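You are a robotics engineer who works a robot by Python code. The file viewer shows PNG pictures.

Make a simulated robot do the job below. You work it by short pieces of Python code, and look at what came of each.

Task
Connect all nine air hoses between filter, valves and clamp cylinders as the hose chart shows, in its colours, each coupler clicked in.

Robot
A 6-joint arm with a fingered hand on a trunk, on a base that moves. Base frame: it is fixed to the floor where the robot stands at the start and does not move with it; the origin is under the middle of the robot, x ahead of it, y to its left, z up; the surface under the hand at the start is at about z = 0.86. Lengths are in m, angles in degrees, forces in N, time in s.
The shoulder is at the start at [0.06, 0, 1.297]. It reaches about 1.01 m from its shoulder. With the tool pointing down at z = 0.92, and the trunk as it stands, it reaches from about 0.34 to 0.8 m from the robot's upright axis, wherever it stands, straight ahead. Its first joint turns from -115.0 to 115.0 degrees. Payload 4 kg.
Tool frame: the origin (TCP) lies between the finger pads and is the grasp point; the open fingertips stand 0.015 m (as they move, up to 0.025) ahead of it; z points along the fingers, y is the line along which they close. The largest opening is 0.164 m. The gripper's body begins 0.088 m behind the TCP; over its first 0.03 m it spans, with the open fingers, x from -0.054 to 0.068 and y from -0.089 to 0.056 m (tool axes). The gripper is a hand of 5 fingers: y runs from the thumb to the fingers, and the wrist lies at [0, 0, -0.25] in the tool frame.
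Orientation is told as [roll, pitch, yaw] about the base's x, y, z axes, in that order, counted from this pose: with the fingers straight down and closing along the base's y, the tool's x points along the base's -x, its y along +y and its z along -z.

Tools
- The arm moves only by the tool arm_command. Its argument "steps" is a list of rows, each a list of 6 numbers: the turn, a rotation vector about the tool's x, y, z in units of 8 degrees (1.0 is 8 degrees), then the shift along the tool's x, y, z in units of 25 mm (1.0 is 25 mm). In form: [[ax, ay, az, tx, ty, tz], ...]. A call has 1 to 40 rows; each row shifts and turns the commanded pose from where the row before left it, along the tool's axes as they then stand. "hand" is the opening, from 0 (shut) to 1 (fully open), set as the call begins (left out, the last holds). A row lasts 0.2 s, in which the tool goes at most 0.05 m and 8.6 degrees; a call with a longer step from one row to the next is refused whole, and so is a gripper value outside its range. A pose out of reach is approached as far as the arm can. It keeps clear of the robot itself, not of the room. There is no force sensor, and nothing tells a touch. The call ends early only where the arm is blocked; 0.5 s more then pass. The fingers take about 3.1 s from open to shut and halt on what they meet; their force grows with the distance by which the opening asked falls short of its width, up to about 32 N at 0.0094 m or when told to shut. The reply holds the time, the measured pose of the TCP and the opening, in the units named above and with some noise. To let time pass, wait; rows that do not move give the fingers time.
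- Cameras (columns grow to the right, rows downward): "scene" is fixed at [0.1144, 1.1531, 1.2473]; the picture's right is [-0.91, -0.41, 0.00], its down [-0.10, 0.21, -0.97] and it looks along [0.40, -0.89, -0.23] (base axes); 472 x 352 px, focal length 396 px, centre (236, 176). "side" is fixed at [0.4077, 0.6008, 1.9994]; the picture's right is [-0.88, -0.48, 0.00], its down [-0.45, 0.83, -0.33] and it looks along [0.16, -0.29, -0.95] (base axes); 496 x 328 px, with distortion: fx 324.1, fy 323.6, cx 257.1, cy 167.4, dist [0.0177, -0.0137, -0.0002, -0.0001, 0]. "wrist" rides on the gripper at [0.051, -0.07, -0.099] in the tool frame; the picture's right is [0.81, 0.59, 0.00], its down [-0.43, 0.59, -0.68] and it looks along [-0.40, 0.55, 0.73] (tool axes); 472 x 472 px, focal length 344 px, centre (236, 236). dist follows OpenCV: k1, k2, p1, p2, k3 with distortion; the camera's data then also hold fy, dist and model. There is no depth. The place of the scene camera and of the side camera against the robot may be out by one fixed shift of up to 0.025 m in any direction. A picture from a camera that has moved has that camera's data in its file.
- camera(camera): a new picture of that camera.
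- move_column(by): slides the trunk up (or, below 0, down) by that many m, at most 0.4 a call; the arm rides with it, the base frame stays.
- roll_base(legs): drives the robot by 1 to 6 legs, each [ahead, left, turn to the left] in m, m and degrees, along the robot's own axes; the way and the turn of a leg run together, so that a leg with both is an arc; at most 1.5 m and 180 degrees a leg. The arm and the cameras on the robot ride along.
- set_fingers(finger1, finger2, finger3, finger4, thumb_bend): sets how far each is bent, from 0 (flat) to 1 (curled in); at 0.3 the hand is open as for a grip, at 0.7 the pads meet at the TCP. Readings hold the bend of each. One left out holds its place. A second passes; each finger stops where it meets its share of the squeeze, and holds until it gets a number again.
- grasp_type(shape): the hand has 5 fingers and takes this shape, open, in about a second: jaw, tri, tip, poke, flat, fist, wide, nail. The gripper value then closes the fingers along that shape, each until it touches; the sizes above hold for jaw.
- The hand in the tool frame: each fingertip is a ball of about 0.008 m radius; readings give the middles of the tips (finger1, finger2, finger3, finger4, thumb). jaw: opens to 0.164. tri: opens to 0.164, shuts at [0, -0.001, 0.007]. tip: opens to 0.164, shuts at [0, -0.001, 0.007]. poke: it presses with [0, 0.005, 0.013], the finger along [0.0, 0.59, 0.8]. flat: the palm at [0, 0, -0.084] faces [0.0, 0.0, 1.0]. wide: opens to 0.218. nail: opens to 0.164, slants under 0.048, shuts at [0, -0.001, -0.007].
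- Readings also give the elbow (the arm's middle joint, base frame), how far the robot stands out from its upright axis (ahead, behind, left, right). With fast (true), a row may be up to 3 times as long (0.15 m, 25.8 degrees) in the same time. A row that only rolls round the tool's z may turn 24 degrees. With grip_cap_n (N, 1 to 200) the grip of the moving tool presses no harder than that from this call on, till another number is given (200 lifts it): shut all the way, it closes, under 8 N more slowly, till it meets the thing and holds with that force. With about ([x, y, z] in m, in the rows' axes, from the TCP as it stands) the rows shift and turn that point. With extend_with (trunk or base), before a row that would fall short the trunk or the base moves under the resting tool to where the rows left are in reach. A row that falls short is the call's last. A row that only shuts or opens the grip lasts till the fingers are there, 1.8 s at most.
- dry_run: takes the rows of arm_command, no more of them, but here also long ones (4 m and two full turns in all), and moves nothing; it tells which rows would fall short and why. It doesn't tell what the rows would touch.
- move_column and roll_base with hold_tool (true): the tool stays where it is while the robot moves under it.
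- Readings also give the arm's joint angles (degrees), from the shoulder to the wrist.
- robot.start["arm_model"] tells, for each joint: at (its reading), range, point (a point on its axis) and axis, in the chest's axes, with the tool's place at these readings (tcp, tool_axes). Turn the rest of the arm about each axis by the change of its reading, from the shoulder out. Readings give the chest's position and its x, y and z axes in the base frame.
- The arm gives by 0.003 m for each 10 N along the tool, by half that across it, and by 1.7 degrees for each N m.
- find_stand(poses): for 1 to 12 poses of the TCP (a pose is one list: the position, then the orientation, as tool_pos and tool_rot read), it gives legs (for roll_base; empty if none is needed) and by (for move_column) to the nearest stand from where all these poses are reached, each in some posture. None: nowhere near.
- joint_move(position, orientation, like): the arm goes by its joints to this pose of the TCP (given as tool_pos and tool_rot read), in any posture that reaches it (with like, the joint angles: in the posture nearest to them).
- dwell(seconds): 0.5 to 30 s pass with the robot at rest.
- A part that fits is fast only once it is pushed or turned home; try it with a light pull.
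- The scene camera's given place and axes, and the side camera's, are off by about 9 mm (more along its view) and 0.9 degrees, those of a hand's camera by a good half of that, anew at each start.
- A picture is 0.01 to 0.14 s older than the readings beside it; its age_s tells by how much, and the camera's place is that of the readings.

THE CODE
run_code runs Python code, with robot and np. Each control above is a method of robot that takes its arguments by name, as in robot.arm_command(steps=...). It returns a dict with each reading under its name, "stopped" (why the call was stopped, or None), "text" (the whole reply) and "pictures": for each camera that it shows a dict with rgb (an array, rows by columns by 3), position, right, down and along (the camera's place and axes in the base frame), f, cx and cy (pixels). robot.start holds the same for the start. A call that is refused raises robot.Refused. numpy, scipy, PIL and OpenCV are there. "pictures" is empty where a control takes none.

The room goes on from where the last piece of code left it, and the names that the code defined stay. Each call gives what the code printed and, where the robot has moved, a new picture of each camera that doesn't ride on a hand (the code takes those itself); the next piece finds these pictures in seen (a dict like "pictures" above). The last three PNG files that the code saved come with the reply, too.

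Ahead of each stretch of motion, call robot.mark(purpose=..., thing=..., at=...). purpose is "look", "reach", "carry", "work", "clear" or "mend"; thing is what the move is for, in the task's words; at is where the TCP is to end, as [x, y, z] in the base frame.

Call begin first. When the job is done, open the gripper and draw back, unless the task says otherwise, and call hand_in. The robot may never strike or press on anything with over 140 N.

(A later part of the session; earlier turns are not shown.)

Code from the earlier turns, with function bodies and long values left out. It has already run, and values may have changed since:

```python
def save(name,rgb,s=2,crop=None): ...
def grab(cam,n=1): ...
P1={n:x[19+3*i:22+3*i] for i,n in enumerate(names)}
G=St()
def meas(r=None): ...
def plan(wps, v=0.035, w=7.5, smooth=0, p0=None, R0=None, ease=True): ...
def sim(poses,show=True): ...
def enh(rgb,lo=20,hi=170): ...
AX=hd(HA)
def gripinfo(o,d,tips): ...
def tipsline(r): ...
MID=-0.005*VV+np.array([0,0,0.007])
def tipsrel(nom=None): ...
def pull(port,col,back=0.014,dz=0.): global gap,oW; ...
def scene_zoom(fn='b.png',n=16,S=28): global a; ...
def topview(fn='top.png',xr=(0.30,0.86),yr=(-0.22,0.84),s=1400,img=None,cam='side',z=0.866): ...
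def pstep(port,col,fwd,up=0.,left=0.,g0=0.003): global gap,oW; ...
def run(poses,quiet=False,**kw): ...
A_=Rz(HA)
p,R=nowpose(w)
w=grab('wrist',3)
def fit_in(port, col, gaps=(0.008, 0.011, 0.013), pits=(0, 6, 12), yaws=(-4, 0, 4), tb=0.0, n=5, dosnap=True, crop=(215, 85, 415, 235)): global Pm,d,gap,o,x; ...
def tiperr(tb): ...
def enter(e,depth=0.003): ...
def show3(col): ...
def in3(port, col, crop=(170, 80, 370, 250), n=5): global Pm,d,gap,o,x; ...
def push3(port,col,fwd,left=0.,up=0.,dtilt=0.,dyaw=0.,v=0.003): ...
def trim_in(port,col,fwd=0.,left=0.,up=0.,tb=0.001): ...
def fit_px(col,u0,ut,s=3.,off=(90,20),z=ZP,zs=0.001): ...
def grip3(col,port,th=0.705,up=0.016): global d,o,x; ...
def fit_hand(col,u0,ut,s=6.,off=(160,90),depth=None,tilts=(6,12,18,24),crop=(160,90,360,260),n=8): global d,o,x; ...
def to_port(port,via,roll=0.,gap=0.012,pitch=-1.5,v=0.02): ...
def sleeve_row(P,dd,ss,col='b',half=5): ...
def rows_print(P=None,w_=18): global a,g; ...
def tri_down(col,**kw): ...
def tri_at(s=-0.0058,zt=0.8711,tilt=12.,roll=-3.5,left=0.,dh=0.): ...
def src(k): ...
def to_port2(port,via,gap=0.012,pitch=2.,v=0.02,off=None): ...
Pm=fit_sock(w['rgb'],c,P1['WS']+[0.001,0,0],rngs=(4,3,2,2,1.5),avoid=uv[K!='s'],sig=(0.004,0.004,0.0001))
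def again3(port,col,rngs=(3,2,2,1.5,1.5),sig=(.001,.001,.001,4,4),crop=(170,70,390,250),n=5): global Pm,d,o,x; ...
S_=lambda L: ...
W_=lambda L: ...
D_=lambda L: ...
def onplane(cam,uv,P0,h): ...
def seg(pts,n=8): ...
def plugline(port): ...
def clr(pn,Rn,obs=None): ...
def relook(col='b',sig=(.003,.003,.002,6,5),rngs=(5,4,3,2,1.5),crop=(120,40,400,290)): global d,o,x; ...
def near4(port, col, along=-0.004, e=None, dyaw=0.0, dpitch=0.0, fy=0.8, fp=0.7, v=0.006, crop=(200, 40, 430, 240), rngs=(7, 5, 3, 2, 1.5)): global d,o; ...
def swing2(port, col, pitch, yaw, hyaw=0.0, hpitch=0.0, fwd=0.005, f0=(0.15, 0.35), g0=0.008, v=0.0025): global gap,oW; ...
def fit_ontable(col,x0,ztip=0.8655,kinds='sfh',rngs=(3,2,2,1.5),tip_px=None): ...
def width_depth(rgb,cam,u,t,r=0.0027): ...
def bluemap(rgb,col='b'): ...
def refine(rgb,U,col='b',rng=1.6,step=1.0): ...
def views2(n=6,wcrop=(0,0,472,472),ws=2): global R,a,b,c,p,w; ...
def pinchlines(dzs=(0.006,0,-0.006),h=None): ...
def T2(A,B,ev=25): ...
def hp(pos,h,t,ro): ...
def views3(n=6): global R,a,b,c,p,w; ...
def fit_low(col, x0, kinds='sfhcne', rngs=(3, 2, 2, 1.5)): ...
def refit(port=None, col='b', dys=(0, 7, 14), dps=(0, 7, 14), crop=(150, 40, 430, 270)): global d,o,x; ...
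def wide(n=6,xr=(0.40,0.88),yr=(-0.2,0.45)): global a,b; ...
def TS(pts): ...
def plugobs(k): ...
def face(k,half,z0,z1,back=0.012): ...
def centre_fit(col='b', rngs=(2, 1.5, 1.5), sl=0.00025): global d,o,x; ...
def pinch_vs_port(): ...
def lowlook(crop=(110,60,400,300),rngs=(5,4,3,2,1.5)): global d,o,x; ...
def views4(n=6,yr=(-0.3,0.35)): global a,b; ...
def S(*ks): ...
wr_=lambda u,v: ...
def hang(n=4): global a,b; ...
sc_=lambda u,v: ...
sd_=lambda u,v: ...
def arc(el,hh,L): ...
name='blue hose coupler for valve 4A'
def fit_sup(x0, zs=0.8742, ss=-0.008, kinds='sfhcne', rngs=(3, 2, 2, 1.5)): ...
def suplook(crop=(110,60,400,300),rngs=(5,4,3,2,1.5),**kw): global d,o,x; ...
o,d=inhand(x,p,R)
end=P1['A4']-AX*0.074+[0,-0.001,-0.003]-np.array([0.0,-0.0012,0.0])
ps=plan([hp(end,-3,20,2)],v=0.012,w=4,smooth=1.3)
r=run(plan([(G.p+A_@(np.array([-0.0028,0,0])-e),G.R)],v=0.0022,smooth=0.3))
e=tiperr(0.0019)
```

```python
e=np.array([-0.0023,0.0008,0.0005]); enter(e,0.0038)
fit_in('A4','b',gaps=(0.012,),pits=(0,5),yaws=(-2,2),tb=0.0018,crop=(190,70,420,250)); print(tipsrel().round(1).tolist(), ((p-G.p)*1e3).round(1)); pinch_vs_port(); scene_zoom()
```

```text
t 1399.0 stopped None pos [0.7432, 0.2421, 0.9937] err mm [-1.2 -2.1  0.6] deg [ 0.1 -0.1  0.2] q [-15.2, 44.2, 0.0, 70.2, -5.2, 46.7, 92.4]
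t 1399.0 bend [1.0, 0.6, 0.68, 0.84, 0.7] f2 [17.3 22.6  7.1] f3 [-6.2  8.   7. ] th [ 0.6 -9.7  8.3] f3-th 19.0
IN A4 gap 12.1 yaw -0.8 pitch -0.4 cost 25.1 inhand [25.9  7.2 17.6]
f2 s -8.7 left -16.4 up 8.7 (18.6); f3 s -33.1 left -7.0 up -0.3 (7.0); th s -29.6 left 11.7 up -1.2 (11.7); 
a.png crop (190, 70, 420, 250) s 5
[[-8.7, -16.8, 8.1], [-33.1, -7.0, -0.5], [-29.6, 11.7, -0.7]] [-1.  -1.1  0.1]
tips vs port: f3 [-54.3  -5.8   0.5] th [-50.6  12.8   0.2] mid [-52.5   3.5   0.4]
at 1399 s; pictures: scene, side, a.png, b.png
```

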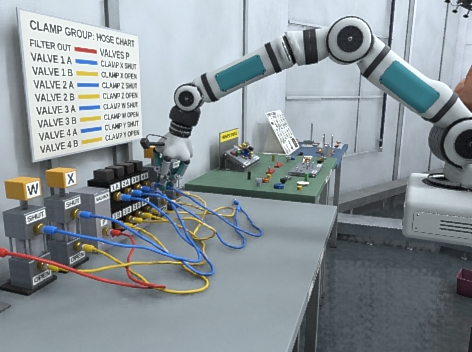

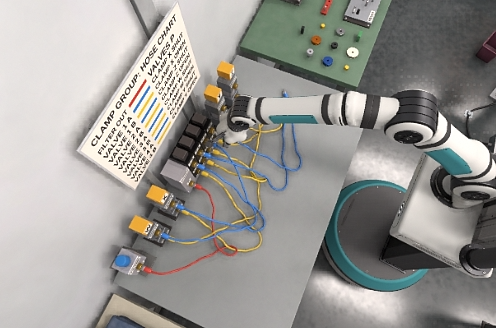

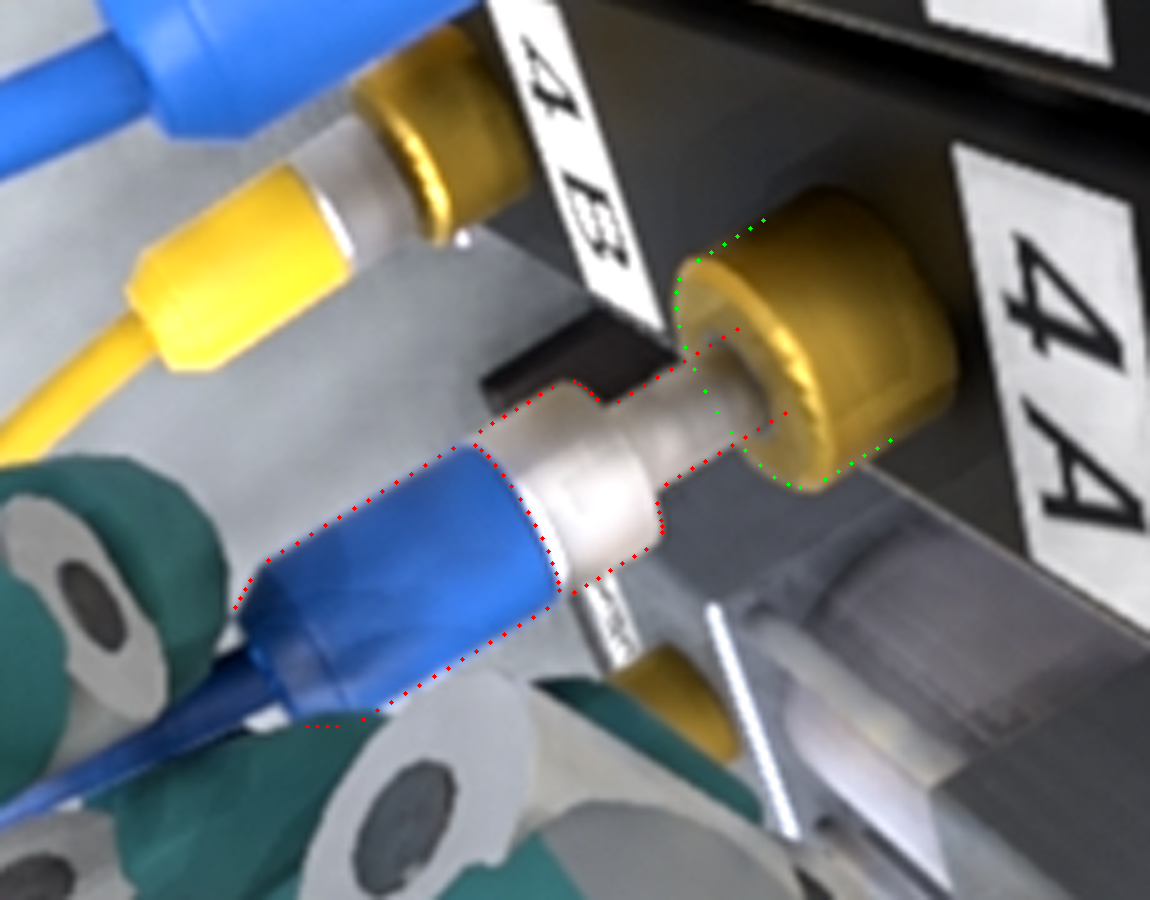

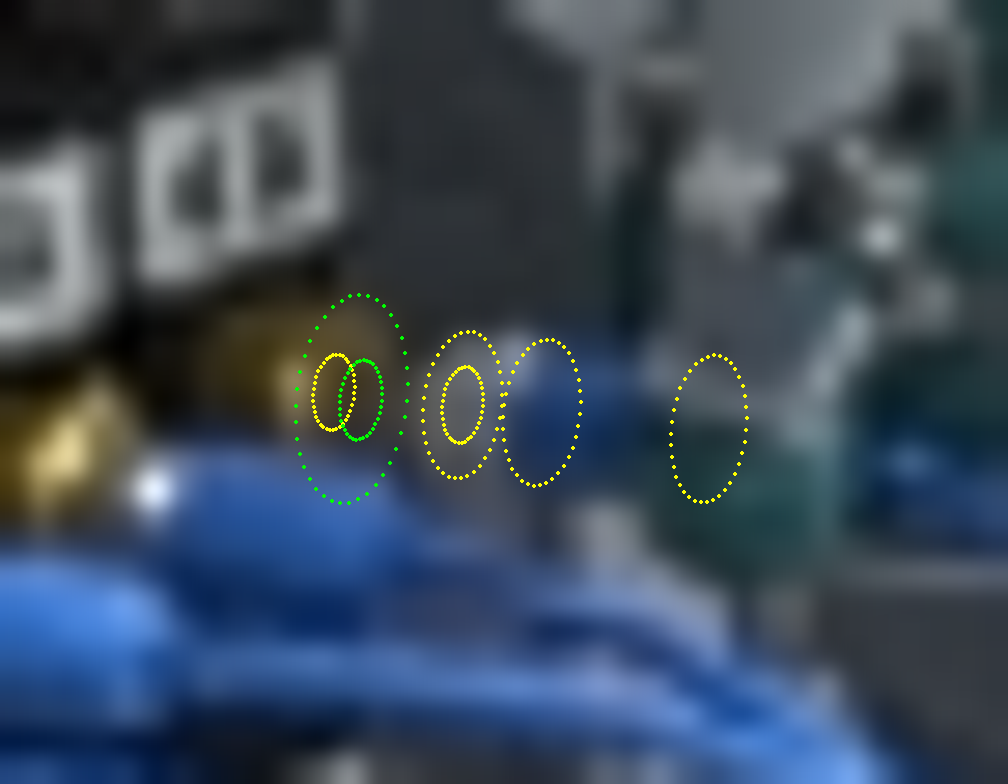

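```python
swing2('A4','b',pitch=-0.8,yaw=-1.5,hyaw=9,hpitch=3,fwd=0.003,f0=(0.25,0.55),g0=0.010); pinch_vs_port()
```

```text
t 1400.6 stopped None pos [0.746, 0.2416, 0.9932] err mm [-1.1 -1.5  0.8] deg [ 0.2 -0.1  0.1] q [-14.0, 42.5, 0.0, 74.0, -0.5, 41.1, 79.7]
t 1400.6 bend [1.0, 0.6, 0.68, 0.84, 0.7] f2 [17.3 22.6  7.1] f3 [-6.2  8.   7. ] th [ 0.6 -9.7  8.3] f3-th 19.0
SEAT A4 collar gap 10.8 mm yaw -0.1 pitch 0.4 sock in tool [40.2 17.5 26.1] plug in tool [23.4 10.4 18.1] n 56
f2 s -5.5 left -13.7 up 9.4 (16.7); f3 s -30.7 left -7.9 up -0.4 (7.9); th s -29.9 left 11.1 up -1.2 (11.1); 
lag 1.2 hand [ 7.2 22.2  2.5]
tips vs port: f3 [-50.6  -6.8  -0.3] th [-49.7  12.2  -0.3] mid [-50.2   2.7  -0.3]
at 1401 s; pictures: scene, side, a.png, b.png
```

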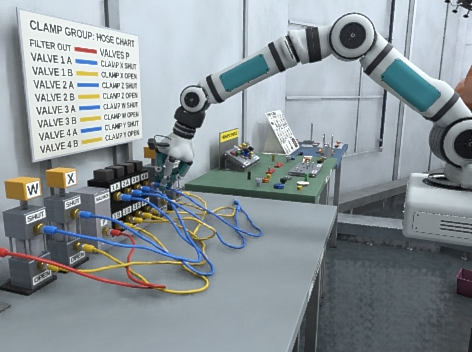

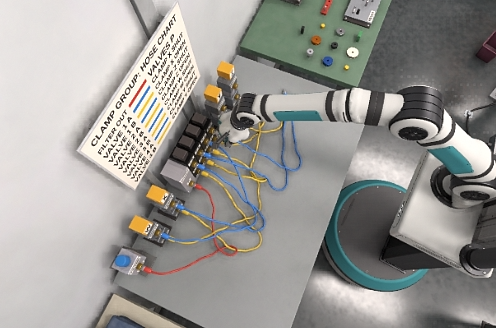

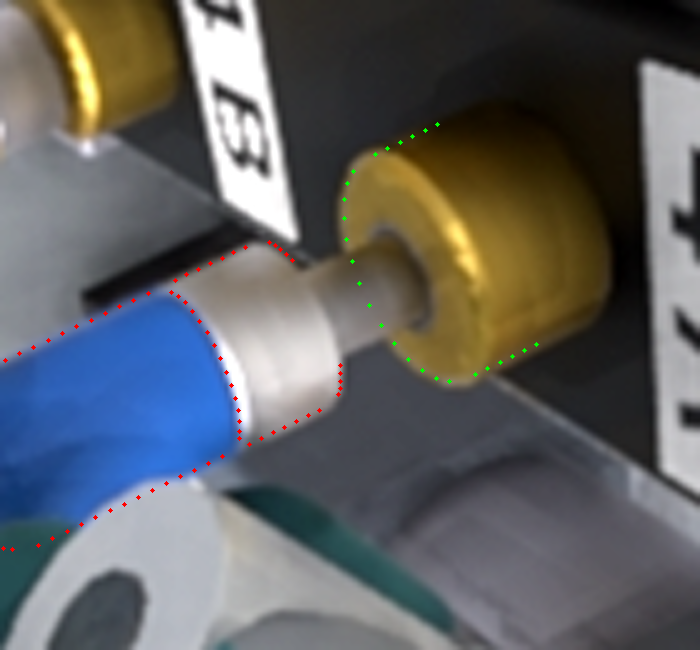

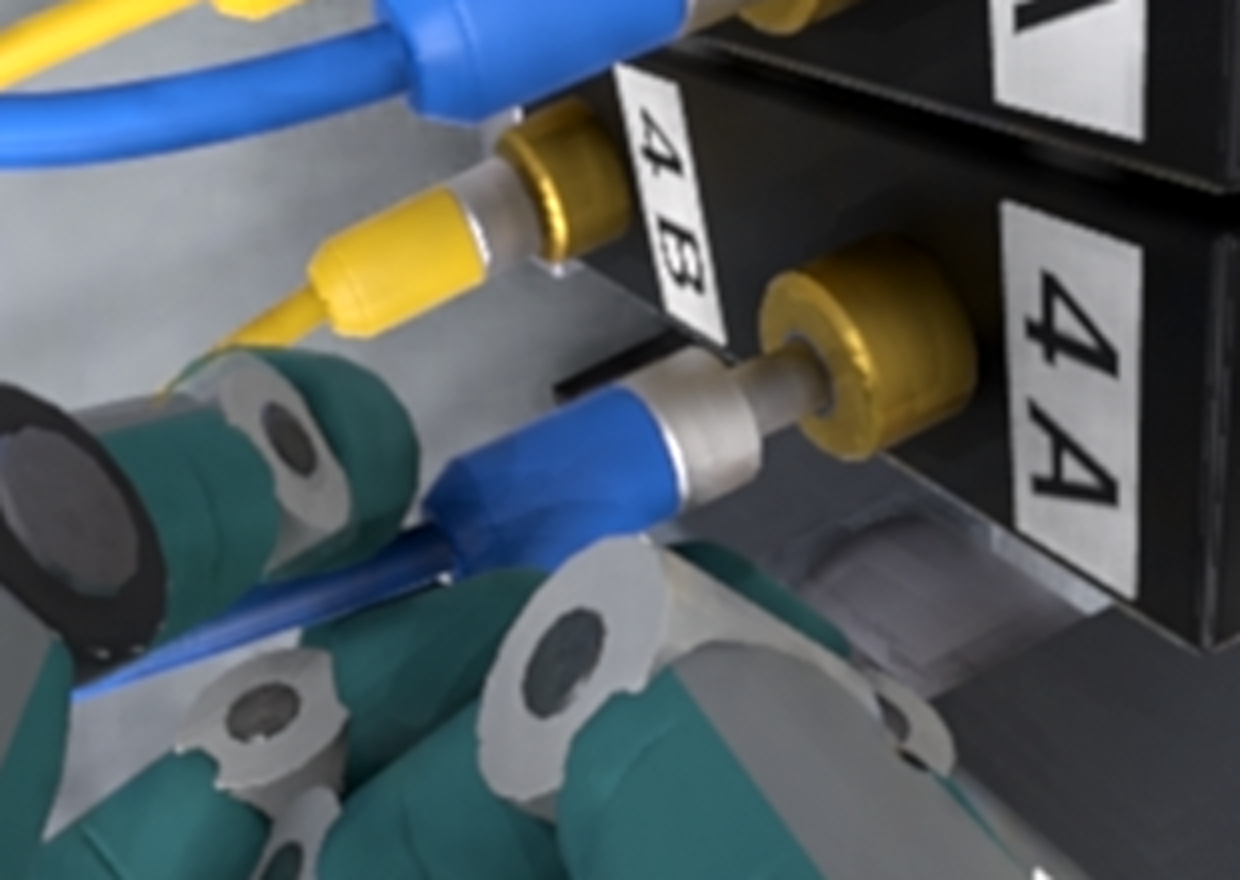

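```python
pstep('A4','b',0.005,up=-0.0006,left=-0.0010,g0=0.009); pinch_vs_port()
```

```text
t 1401.8 stopped None pos [0.7491, 0.2417, 0.9931] err mm [-3.  -0.8  1.3] deg [ 0.1  0.  -0. ] q [-13.8, 43.3, 0.0, 72.8, -0.3, 41.8, 79.4]
t 1401.8 bend [1.0, 0.6, 0.69, 0.84, 0.7] f2 [17.3 22.6  7.1] f3 [-6.6  7.2  7.9] th [  0.  -11.6   7.9] f3-th 19.9
SEAT A4 collar gap 8.7 mm yaw 2.2 pitch 0.5 sock in tool [38.4 15.2 23.5] plug in tool [22.1 10.2 18.3] n 46
f2 s -4.9 left -13.2 up 10.2 (16.7); f3 s -30.1 left -5.7 up -0.6 (5.7); th s -29.5 left 14.2 up -0.5 (14.2); 
lag 3.1
tips vs port: f3 [-47.7  -7.6  -2.8] th [-47.8  12.3  -1.7] mid [-47.7   2.4  -2.3]
at 1402 s; pictures: scene, side, a.png, b.png
```

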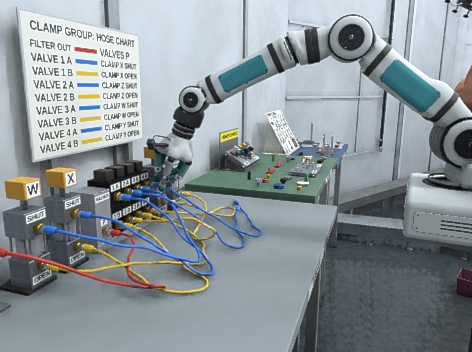

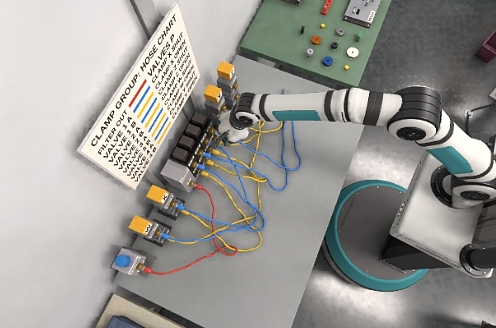

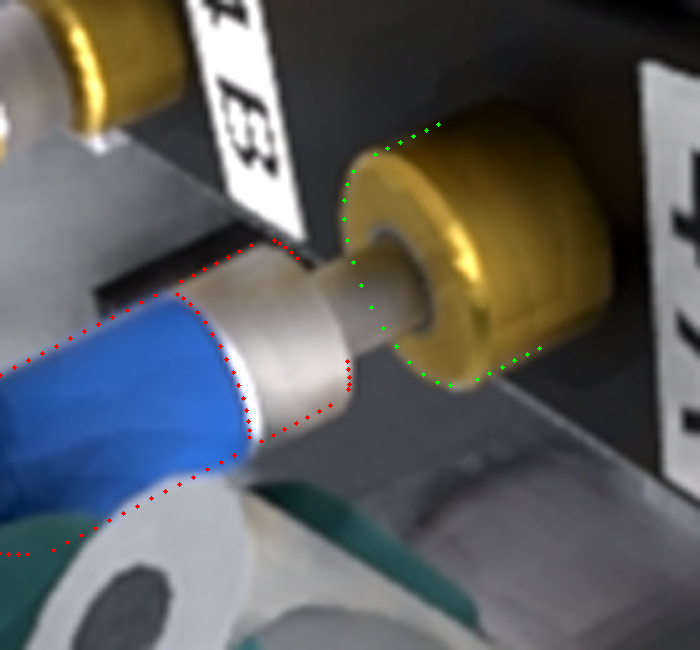

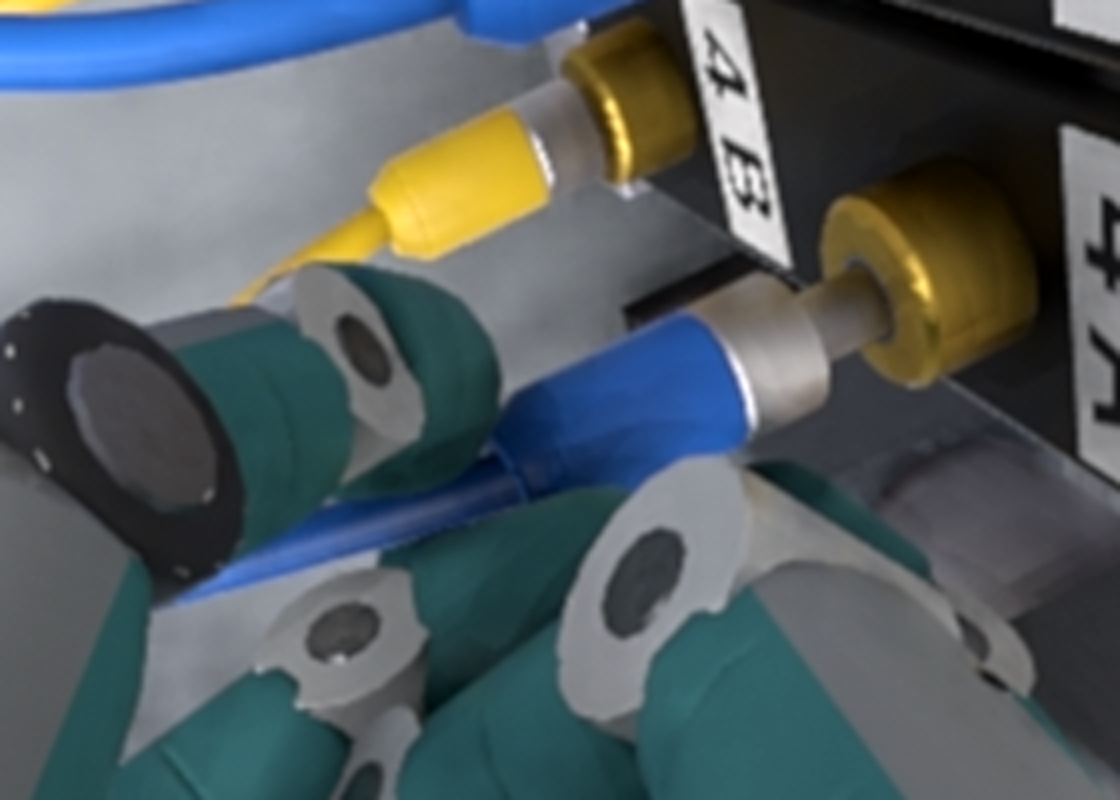

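```python
print(((p+R@MID-P1['A4'])@A_*1e3).round(1),((Pm-P1['A4'])@A_*1e3).round(1))
pstep('A4','b',0.006,up=0.0,left=-0.0003,g0=0.007); pinch_vs_port(); print(((p+R@MID-P1['A4'])@A_*1e3).round(1),((Pm-P1['A4'])@A_*1e3).round(1))
```

```text
[-47.    1.   -0.4] [ 0.3 -0.4  0.8]
t 1402.9 stopped None pos [0.7544, 0.2411, 0.9913] err mm [-3.7 -1.7 -0.5] deg [0.1 0.3 0. ] q [-13.7, 44.3, 0.0, 71.1, -0.3, 42.6, 79.4]
t 1402.9 bend [1.0, 0.6, 0.69, 0.84, 0.71] f2 [17.3 22.6  7.1] f3 [-4.3  8.1  7. ] th [-0.6 -7.2  6. ] f3-th 15.8
SEAT A4 collar gap 6.5 mm yaw 2.4 pitch -2.4 sock in tool [35.  14.3 20.7] plug in tool [22.2  9.6 13. ] n 41
f2 s -3.2 left -13.9 up 5.1 (14.8); f3 s -25.9 left -6.5 up -5.1 (8.3); th s -27.3 left 9.2 up -4.7 (10.3); 
lag 3.9
tips vs port: f3 [-41.4  -7.3  -2.1] th [-43.3   8.4  -1. ] mid [-42.4   0.6  -1.6]
[-42.    0.1  -1.4] [ 1.1 -1.8  0.9]
at 1403 s; pictures: scene, side, a.png, b.png
```

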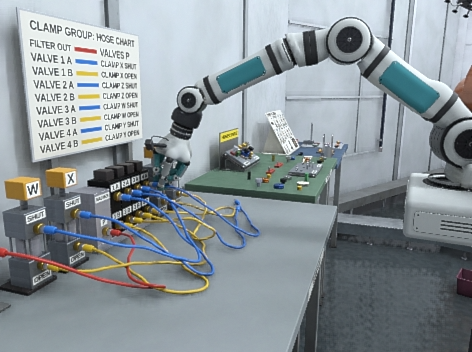

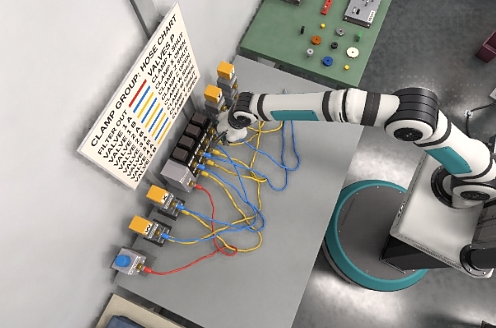

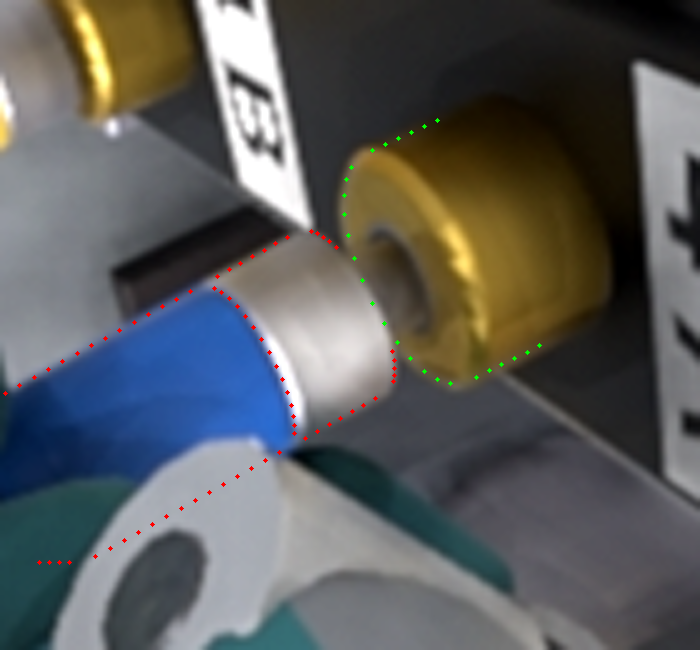

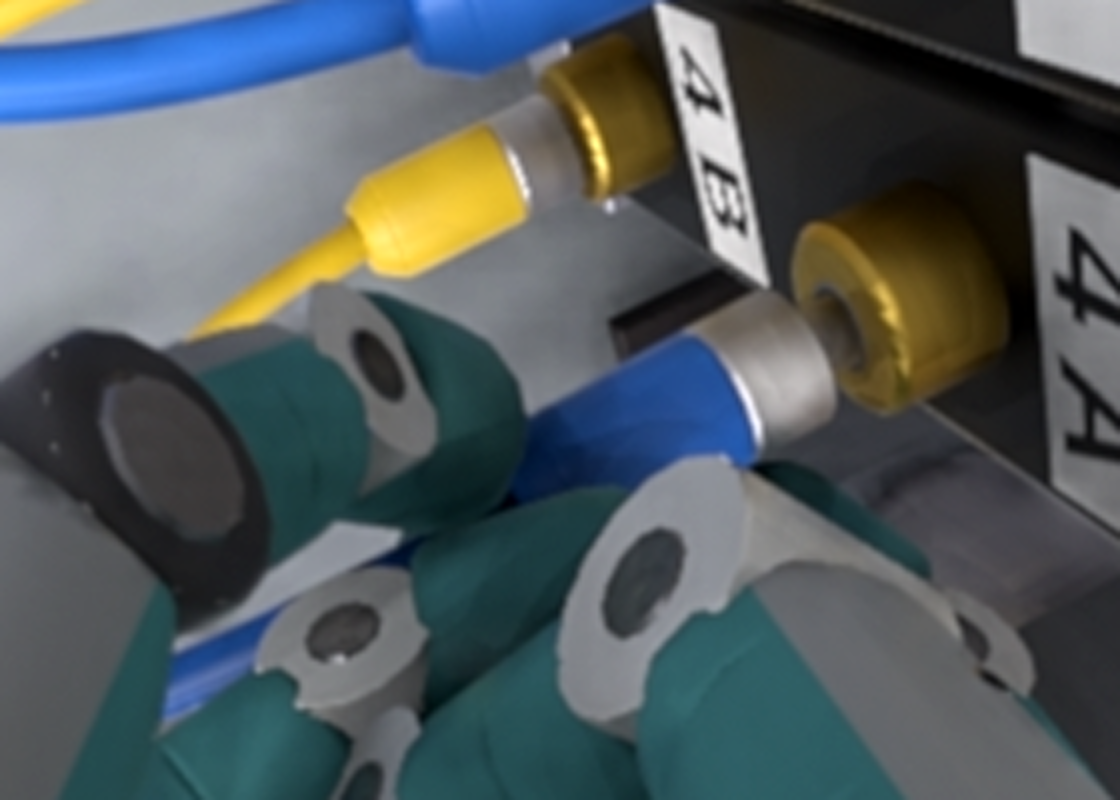

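```python
fit_in('A4','b',gaps=(0.0065,),pits=(0,6,12),yaws=(-3,2,6),tb=0.0015,crop=(170,80,400,260)); pinch_vs_port(); scene_zoom(); print(((Pm-P1['A4'])@A_*1e3).round(1))
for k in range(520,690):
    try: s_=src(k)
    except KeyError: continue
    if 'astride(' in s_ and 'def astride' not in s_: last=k
print(last)
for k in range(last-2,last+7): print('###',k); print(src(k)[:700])
```

```text
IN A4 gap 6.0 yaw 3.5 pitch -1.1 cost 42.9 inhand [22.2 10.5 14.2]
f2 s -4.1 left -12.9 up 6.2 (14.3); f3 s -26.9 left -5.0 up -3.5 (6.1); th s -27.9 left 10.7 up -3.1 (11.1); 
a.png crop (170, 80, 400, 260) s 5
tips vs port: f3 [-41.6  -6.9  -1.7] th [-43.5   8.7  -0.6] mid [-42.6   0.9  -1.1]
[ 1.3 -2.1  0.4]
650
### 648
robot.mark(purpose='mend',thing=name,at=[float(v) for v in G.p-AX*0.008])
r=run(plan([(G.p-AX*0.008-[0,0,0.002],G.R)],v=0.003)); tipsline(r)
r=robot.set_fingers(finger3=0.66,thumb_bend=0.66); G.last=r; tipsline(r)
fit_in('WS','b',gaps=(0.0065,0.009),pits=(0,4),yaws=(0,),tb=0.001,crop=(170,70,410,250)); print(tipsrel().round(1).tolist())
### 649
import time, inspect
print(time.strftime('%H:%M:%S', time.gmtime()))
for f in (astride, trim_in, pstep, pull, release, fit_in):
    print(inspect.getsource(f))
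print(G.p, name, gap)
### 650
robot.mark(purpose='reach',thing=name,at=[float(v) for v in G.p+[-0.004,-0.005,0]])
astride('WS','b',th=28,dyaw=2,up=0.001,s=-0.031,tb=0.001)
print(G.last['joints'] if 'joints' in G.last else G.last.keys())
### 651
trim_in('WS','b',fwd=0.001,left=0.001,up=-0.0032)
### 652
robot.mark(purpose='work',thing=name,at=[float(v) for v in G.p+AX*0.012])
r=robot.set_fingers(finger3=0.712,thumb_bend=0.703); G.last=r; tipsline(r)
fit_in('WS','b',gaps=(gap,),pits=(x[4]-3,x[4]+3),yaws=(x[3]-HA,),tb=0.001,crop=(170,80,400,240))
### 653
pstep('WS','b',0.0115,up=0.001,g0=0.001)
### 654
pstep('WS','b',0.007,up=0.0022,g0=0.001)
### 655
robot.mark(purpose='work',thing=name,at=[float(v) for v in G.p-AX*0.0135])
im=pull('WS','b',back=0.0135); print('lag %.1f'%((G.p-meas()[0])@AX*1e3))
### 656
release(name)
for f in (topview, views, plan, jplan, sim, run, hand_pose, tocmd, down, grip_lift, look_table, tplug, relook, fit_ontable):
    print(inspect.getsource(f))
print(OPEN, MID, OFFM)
at 1403 s; pictures: a.png, b.png
```

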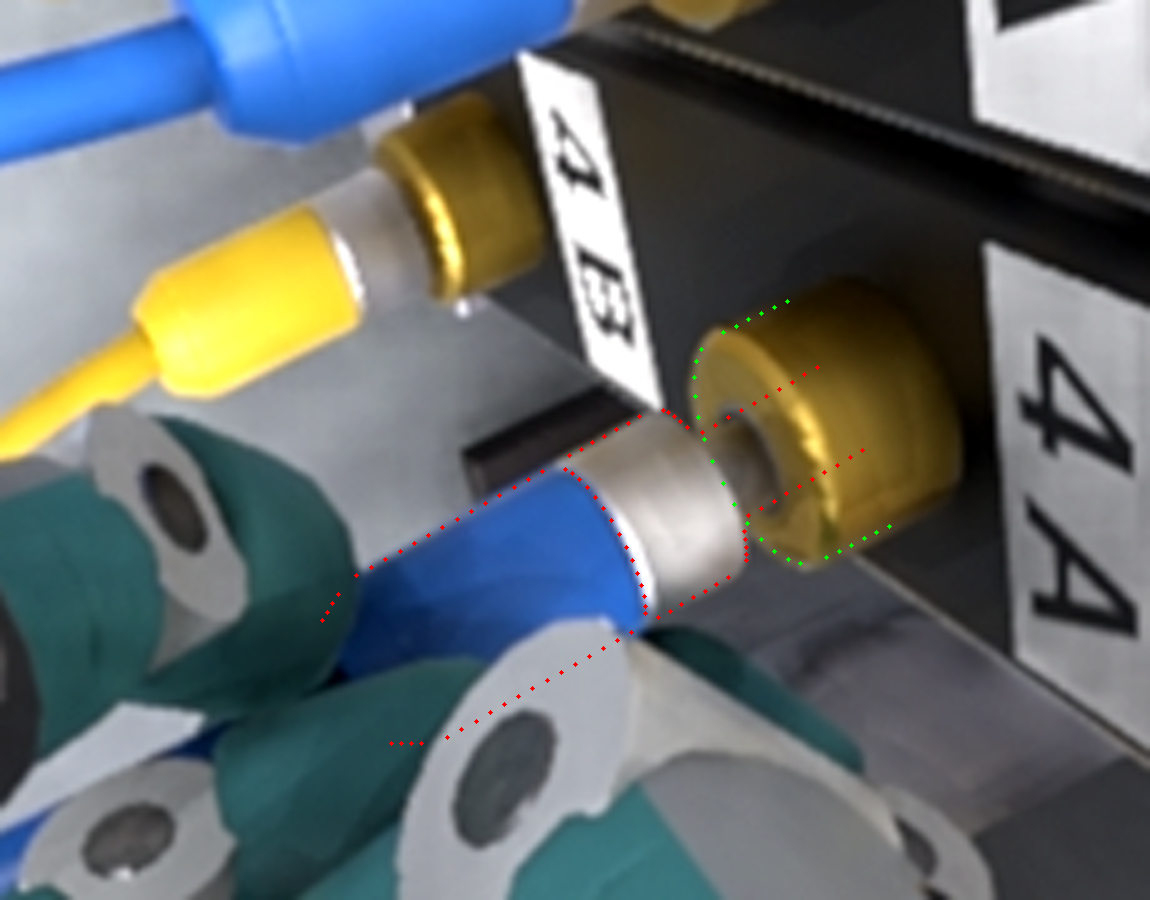

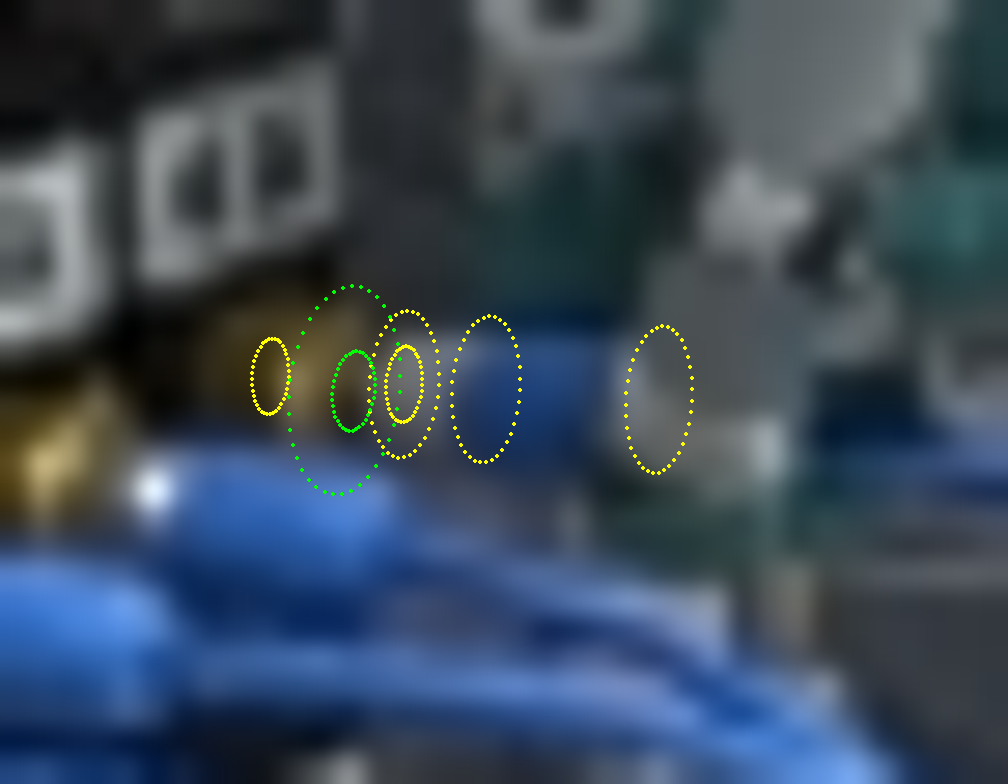

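```python
pstep('A4','b',0.007,up=0.002,left=0.0012,g0=0.004); pinch_vs_port(); print(((p+R@MID-P1['A4'])@A_*1e3).round(1),((Pm-P1['A4'])@A_*1e3).round(1)); scene_zoom('c.png')
```

```text
t 1404.4 stopped None pos [0.7594, 0.2431, 0.9911] err mm [-5.6 -1.6 -2.7] deg [0.1 0.5 0.2] q [-13.7, 45.6, 0.0, 68.8, -0.3, 43.9, 79.2]
t 1404.4 bend [1.0, 0.6, 0.69, 0.84, 0.7] f2 [17.3 22.6  7.1] f3 [-10.4   4.6   7.1] th [ -0.9 -10.7   6.4] f3-th 18.0
SEAT A4 collar gap 4.3 mm yaw 2.3 pitch 0.1 sock in tool [28.8 12.8 19.9] plug in tool [16.6  9.1 15.7] n 34
f2 s 1.3 left -12.7 up 9.7 (16.0); f3 s -28.4 left -3.8 up -1.9 (4.3); th s -24.4 left 13.6 up 0.3 (13.6); 
lag 5.7
tips vs port: f3 [-41.6  -5.4  -3. ] th [-38.4  12.1   0. ] mid [-40.    3.3  -1.5]
[-36.1   1.9  -0.9] [ 0.7 -0.4 -0.3]
at 1404 s; pictures: scene, side, a.png, b.png, c.png
```

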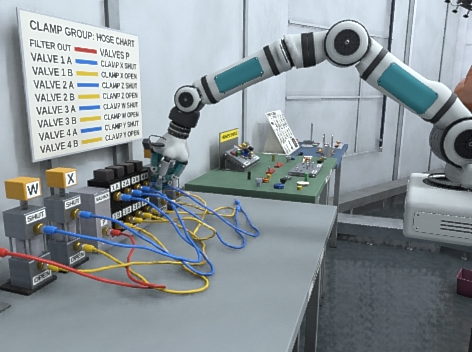

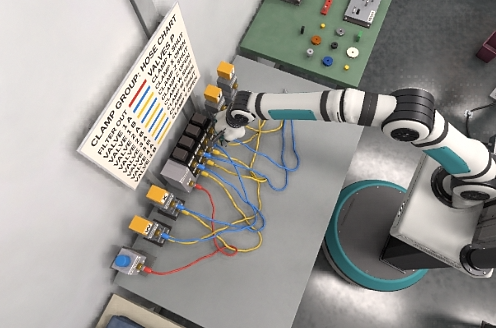

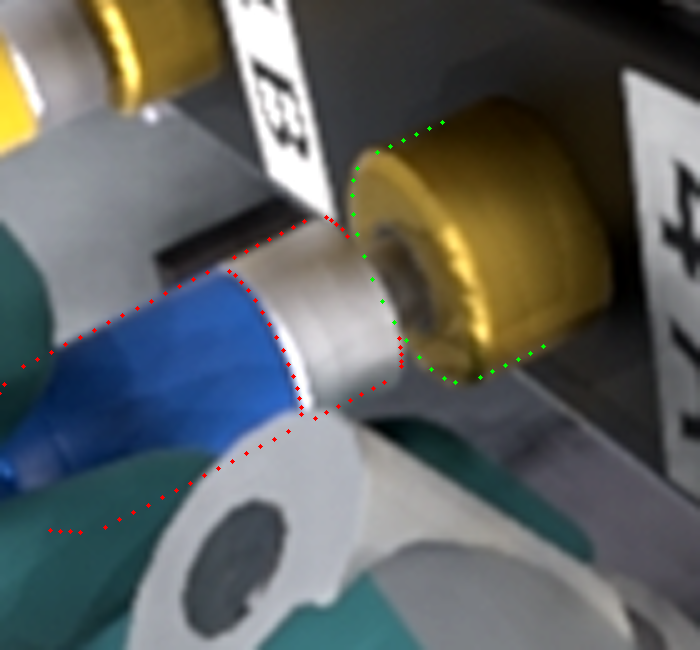

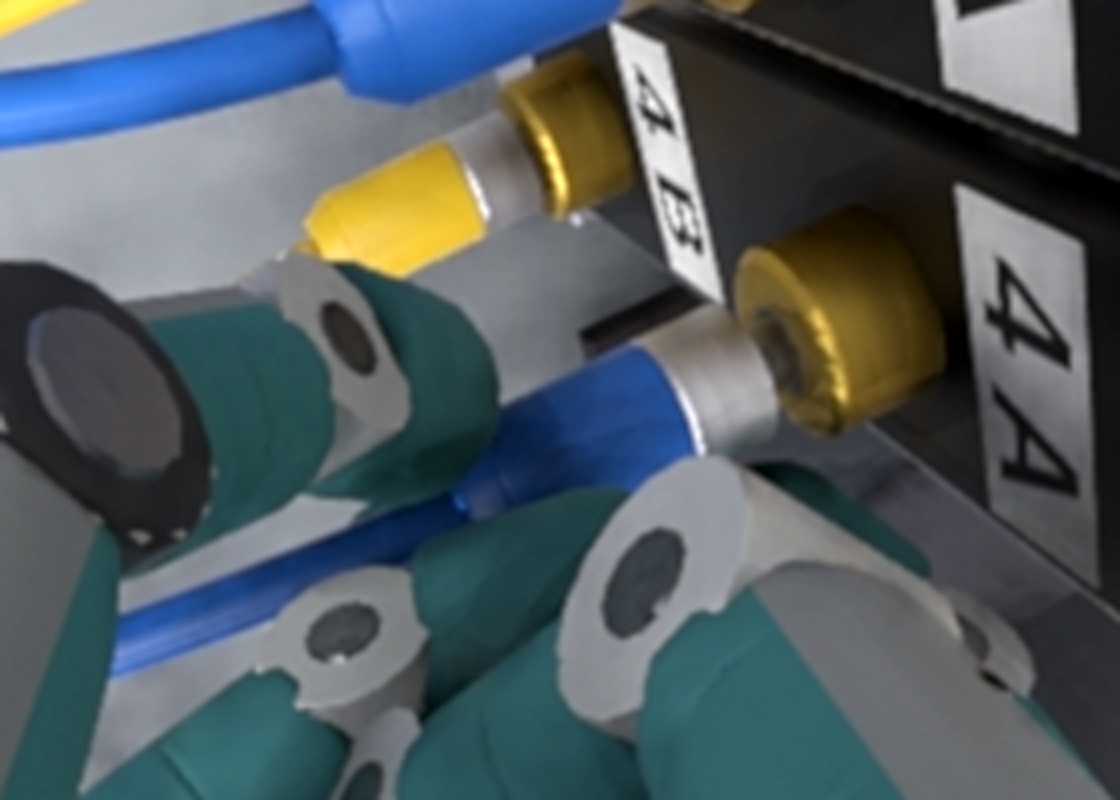

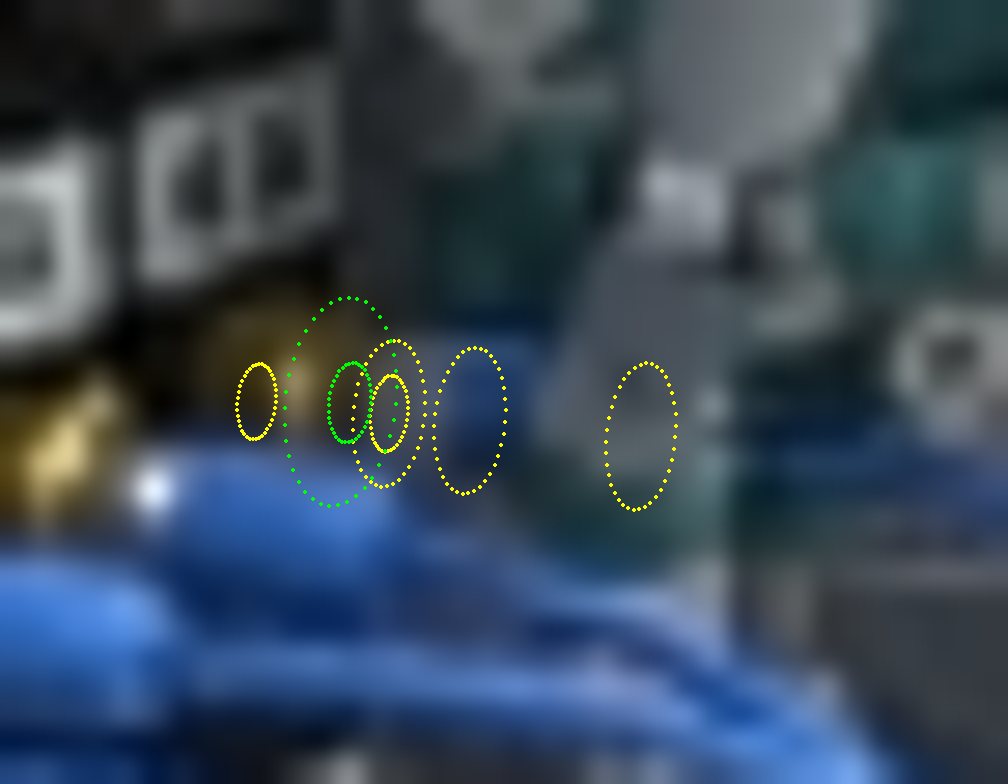

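```python
r=robot.set_fingers(finger3=0.725,thumb_bend=0.735); G.last=r; tipsline(r)
pstep('A4','b',0.004,up=0.0,left=-0.0007,g0=0.002); pinch_vs_port(); print(((p+R@MID-P1['A4'])@A_*1e3).round(1),((Pm-P1['A4'])@A_*1e3).round(1))
```

```text
t 1405.3 bend [1.0, 0.59, 0.66, 0.84, 0.78] f2 [17.3 24.   6.8] f3 [-8.1 11.3  7.8] th [ 0.3 -4.3  7. ] f3-th 17.7
t 1405.9 stopped None pos [0.7583, 0.2459, 0.9912] err mm [-10.7   1.5  -2.6] deg [0.1 0.9 0.1] q [-13.8, 45.9, 0.0, 68.3, 0.0, 44.5, 79.2]
t 1405.9 bend [1.0, 0.59, 0.66, 0.84, 0.77] f2 [17.3 24.   6.8] f3 [-8.7 10.7  8.9] th [-0.4 -4.2  5. ] f3-th 17.5
SEAT A4 collar gap 4.3 mm yaw 4.4 pitch -2.2 sock in tool [29.7 16.1 19.7] plug in tool [17.8 12.9 14.1] n 27
f2 s -0.7 left -10.7 up 7.9 (13.3); f3 s -26.1 left -4.9 up -5.5 (7.4); th s -23.9 left 11.7 up -0.6 (11.7); 
lag 10.6
tips vs port: f3 [-39.3  -7.7  -4. ] th [-38.1   8.9   1.6] mid [-38.7   0.6  -1.2]
[-38.2   4.8  -1.2] [ 0.4 -0.4 -0.3]
at 1407 s; pictures: scene, side, a.png, b.png
```

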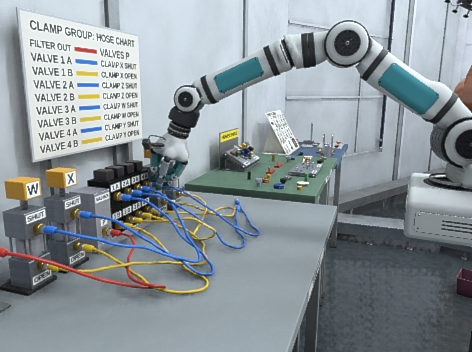

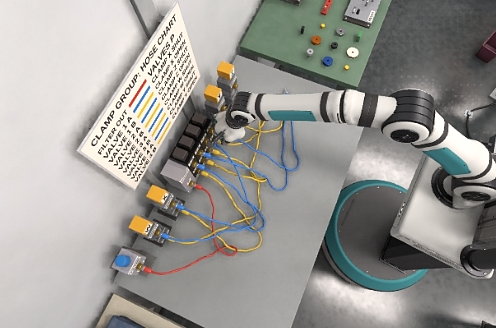

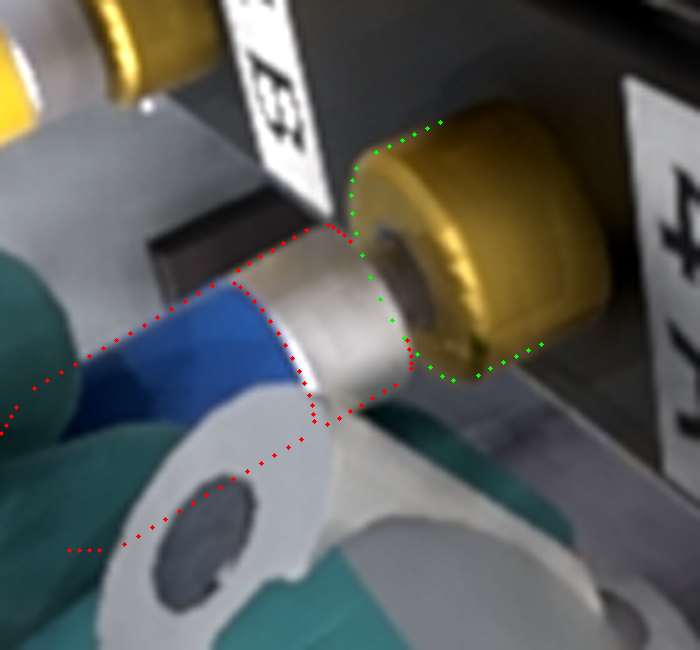

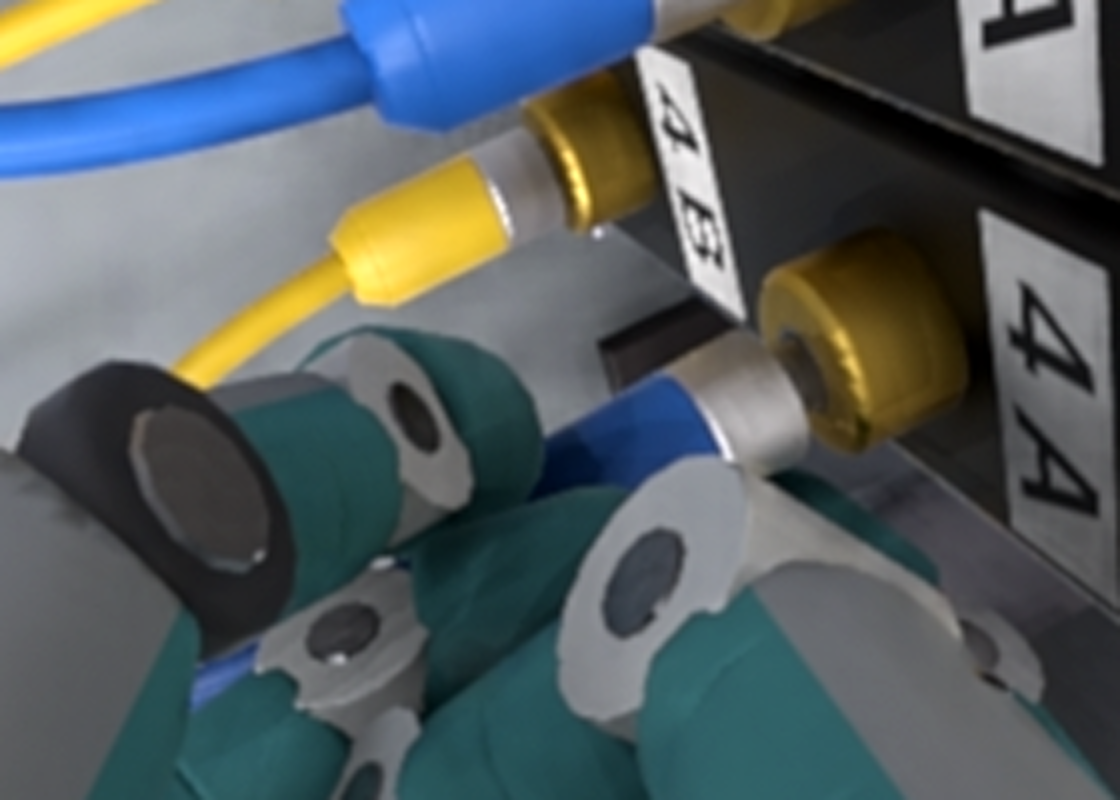

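```python
pstep('A4','b',0.0,up=-0.0005,left=0.0038,g0=0.002); pinch_vs_port(); print(((p+R@MID-P1['A4'])@A_*1e3).round(1),((Pm-P1['A4'])@A_*1e3).round(1))
```

```text
t 1410.5 stopped None pos [0.7611, 0.2475, 0.9902] err mm [-7.6 -0.7 -3.1] deg [ 0.1  0.8 -0.1] q [-13.9, 46.4, 0.0, 67.5, -0.2, 44.6, 79.6]
t 1410.5 bend [1.0, 0.59, 0.66, 0.84, 0.78] f2 [17.  25.3  6.5] f3 [-8.1 12.   9.7] th [-0.4 -4.2  5. ] f3-th 18.5
SEAT A4 collar gap 1.3 mm yaw 2.8 pitch -2.0 sock in tool [26.7 16.5 18.7] plug in tool [17.9 13.6 13.9] n 29
f2 s -0.7 left -11.4 up 7.9 (13.9); f3 s -25.0 left -6.0 up -6.1 (8.5); th s -24.4 left 11.8 up -0.9 (11.9); 
lag 7.6
tips vs port: f3 [-35.2  -7.2  -4.5] th [-35.3  10.3   1.5] mid [-35.3   1.6  -1.5]
[-33.5   4.8  -2.3] [ 2.2 -1.9 -1.3]
at 1410 s; pictures: scene, side, a.png, b.png
```

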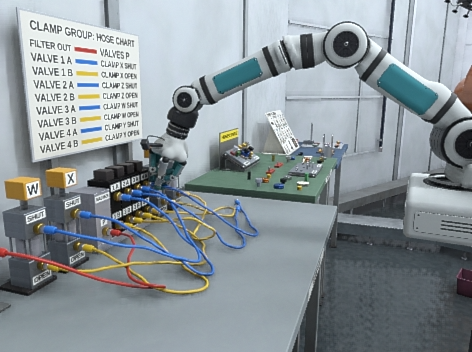

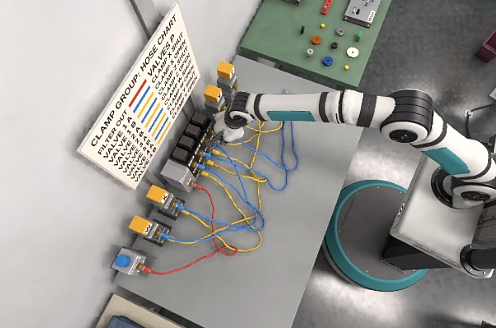

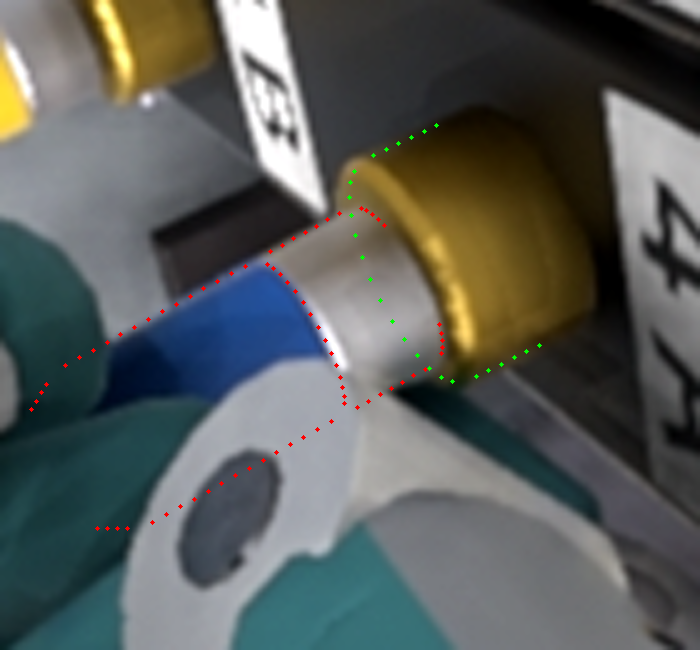

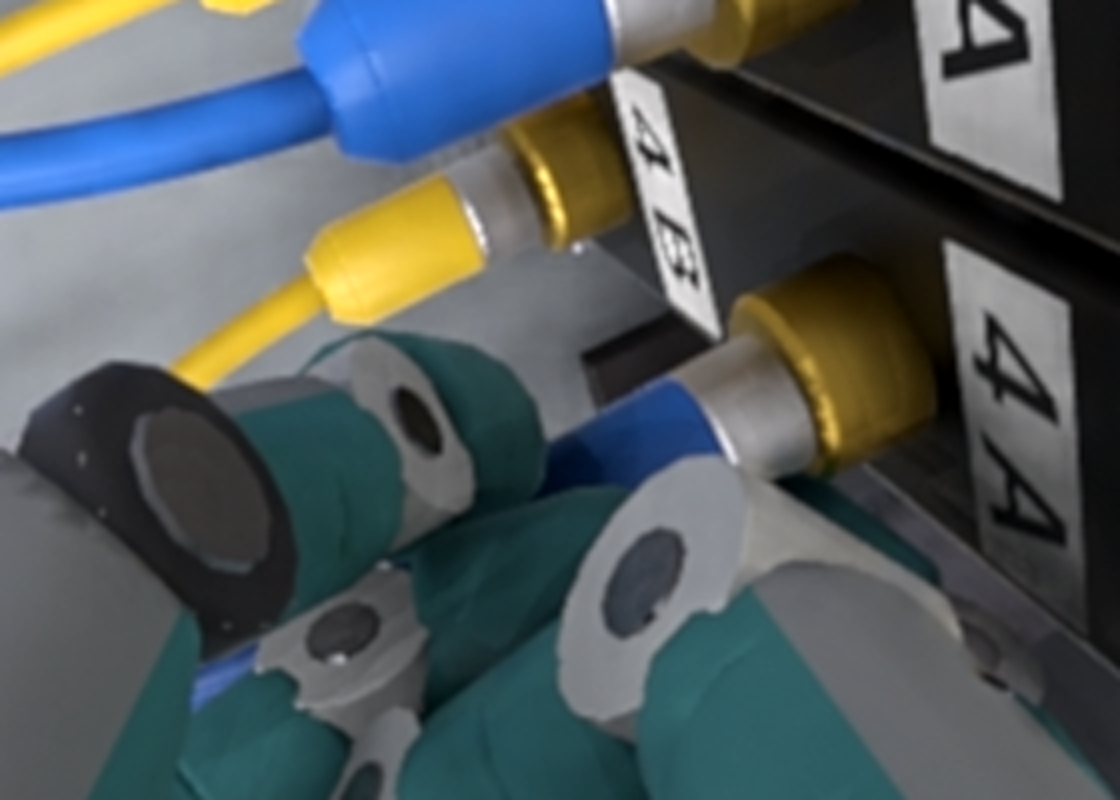

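```python
robot.mark(purpose='work',thing=name,at=[float(v) for v in G.p-AX*0.016])
im=pull('A4','b',back=0.016); print('lag %.1f'%((G.p-meas()[0])@AX*1e3)); pinch_vs_port(); save('c.png',enh(w['rgb'],5,200),4,(110,70,420,290))
b=grab('side',8); topview('top.png',xr=(0.40,0.88),yr=(-0.2,0.35),s=2300,img=b['rgb'],z=0.87)
```

```text
t 1411.9 stopped None pos [0.7532, 0.2429, 0.9915] err mm [ 0.4 -3.7 -1.8] deg [ 0.2 -0.  -0.1] q [-14.0, 43.6, 0.0, 72.2, -0.6, 41.9, 80.0]
t 1411.9 bend [1.0, 0.62, 0.7, 0.84, 0.7] f2 [15.1 19.9  5.5] f3 [ 1.9 10.9  5.6] th [ 0.  -7.7  6. ] f3-th 18.7
SEAT A4 collar gap 0.1 mm yaw 0.5 pitch -1.4 sock in tool [35.8 16.6 21.8] plug in tool [28.7 13.4 16.7] n 53
f2 s -14.2 left -10.7 up 6.0 (12.2); f3 s -28.3 left -6.5 up -0.2 (6.5); th s -35.5 left 10.5 up -3.6 (11.1); 
lag -0.1
tips vs port: f3 [-37.5  -6.1   2.1] th [-44.8  10.9  -0.3] mid [-41.1   2.4   0.9]
at 1413 s; pictures: scene, side, a.png, c.png, top.png
```

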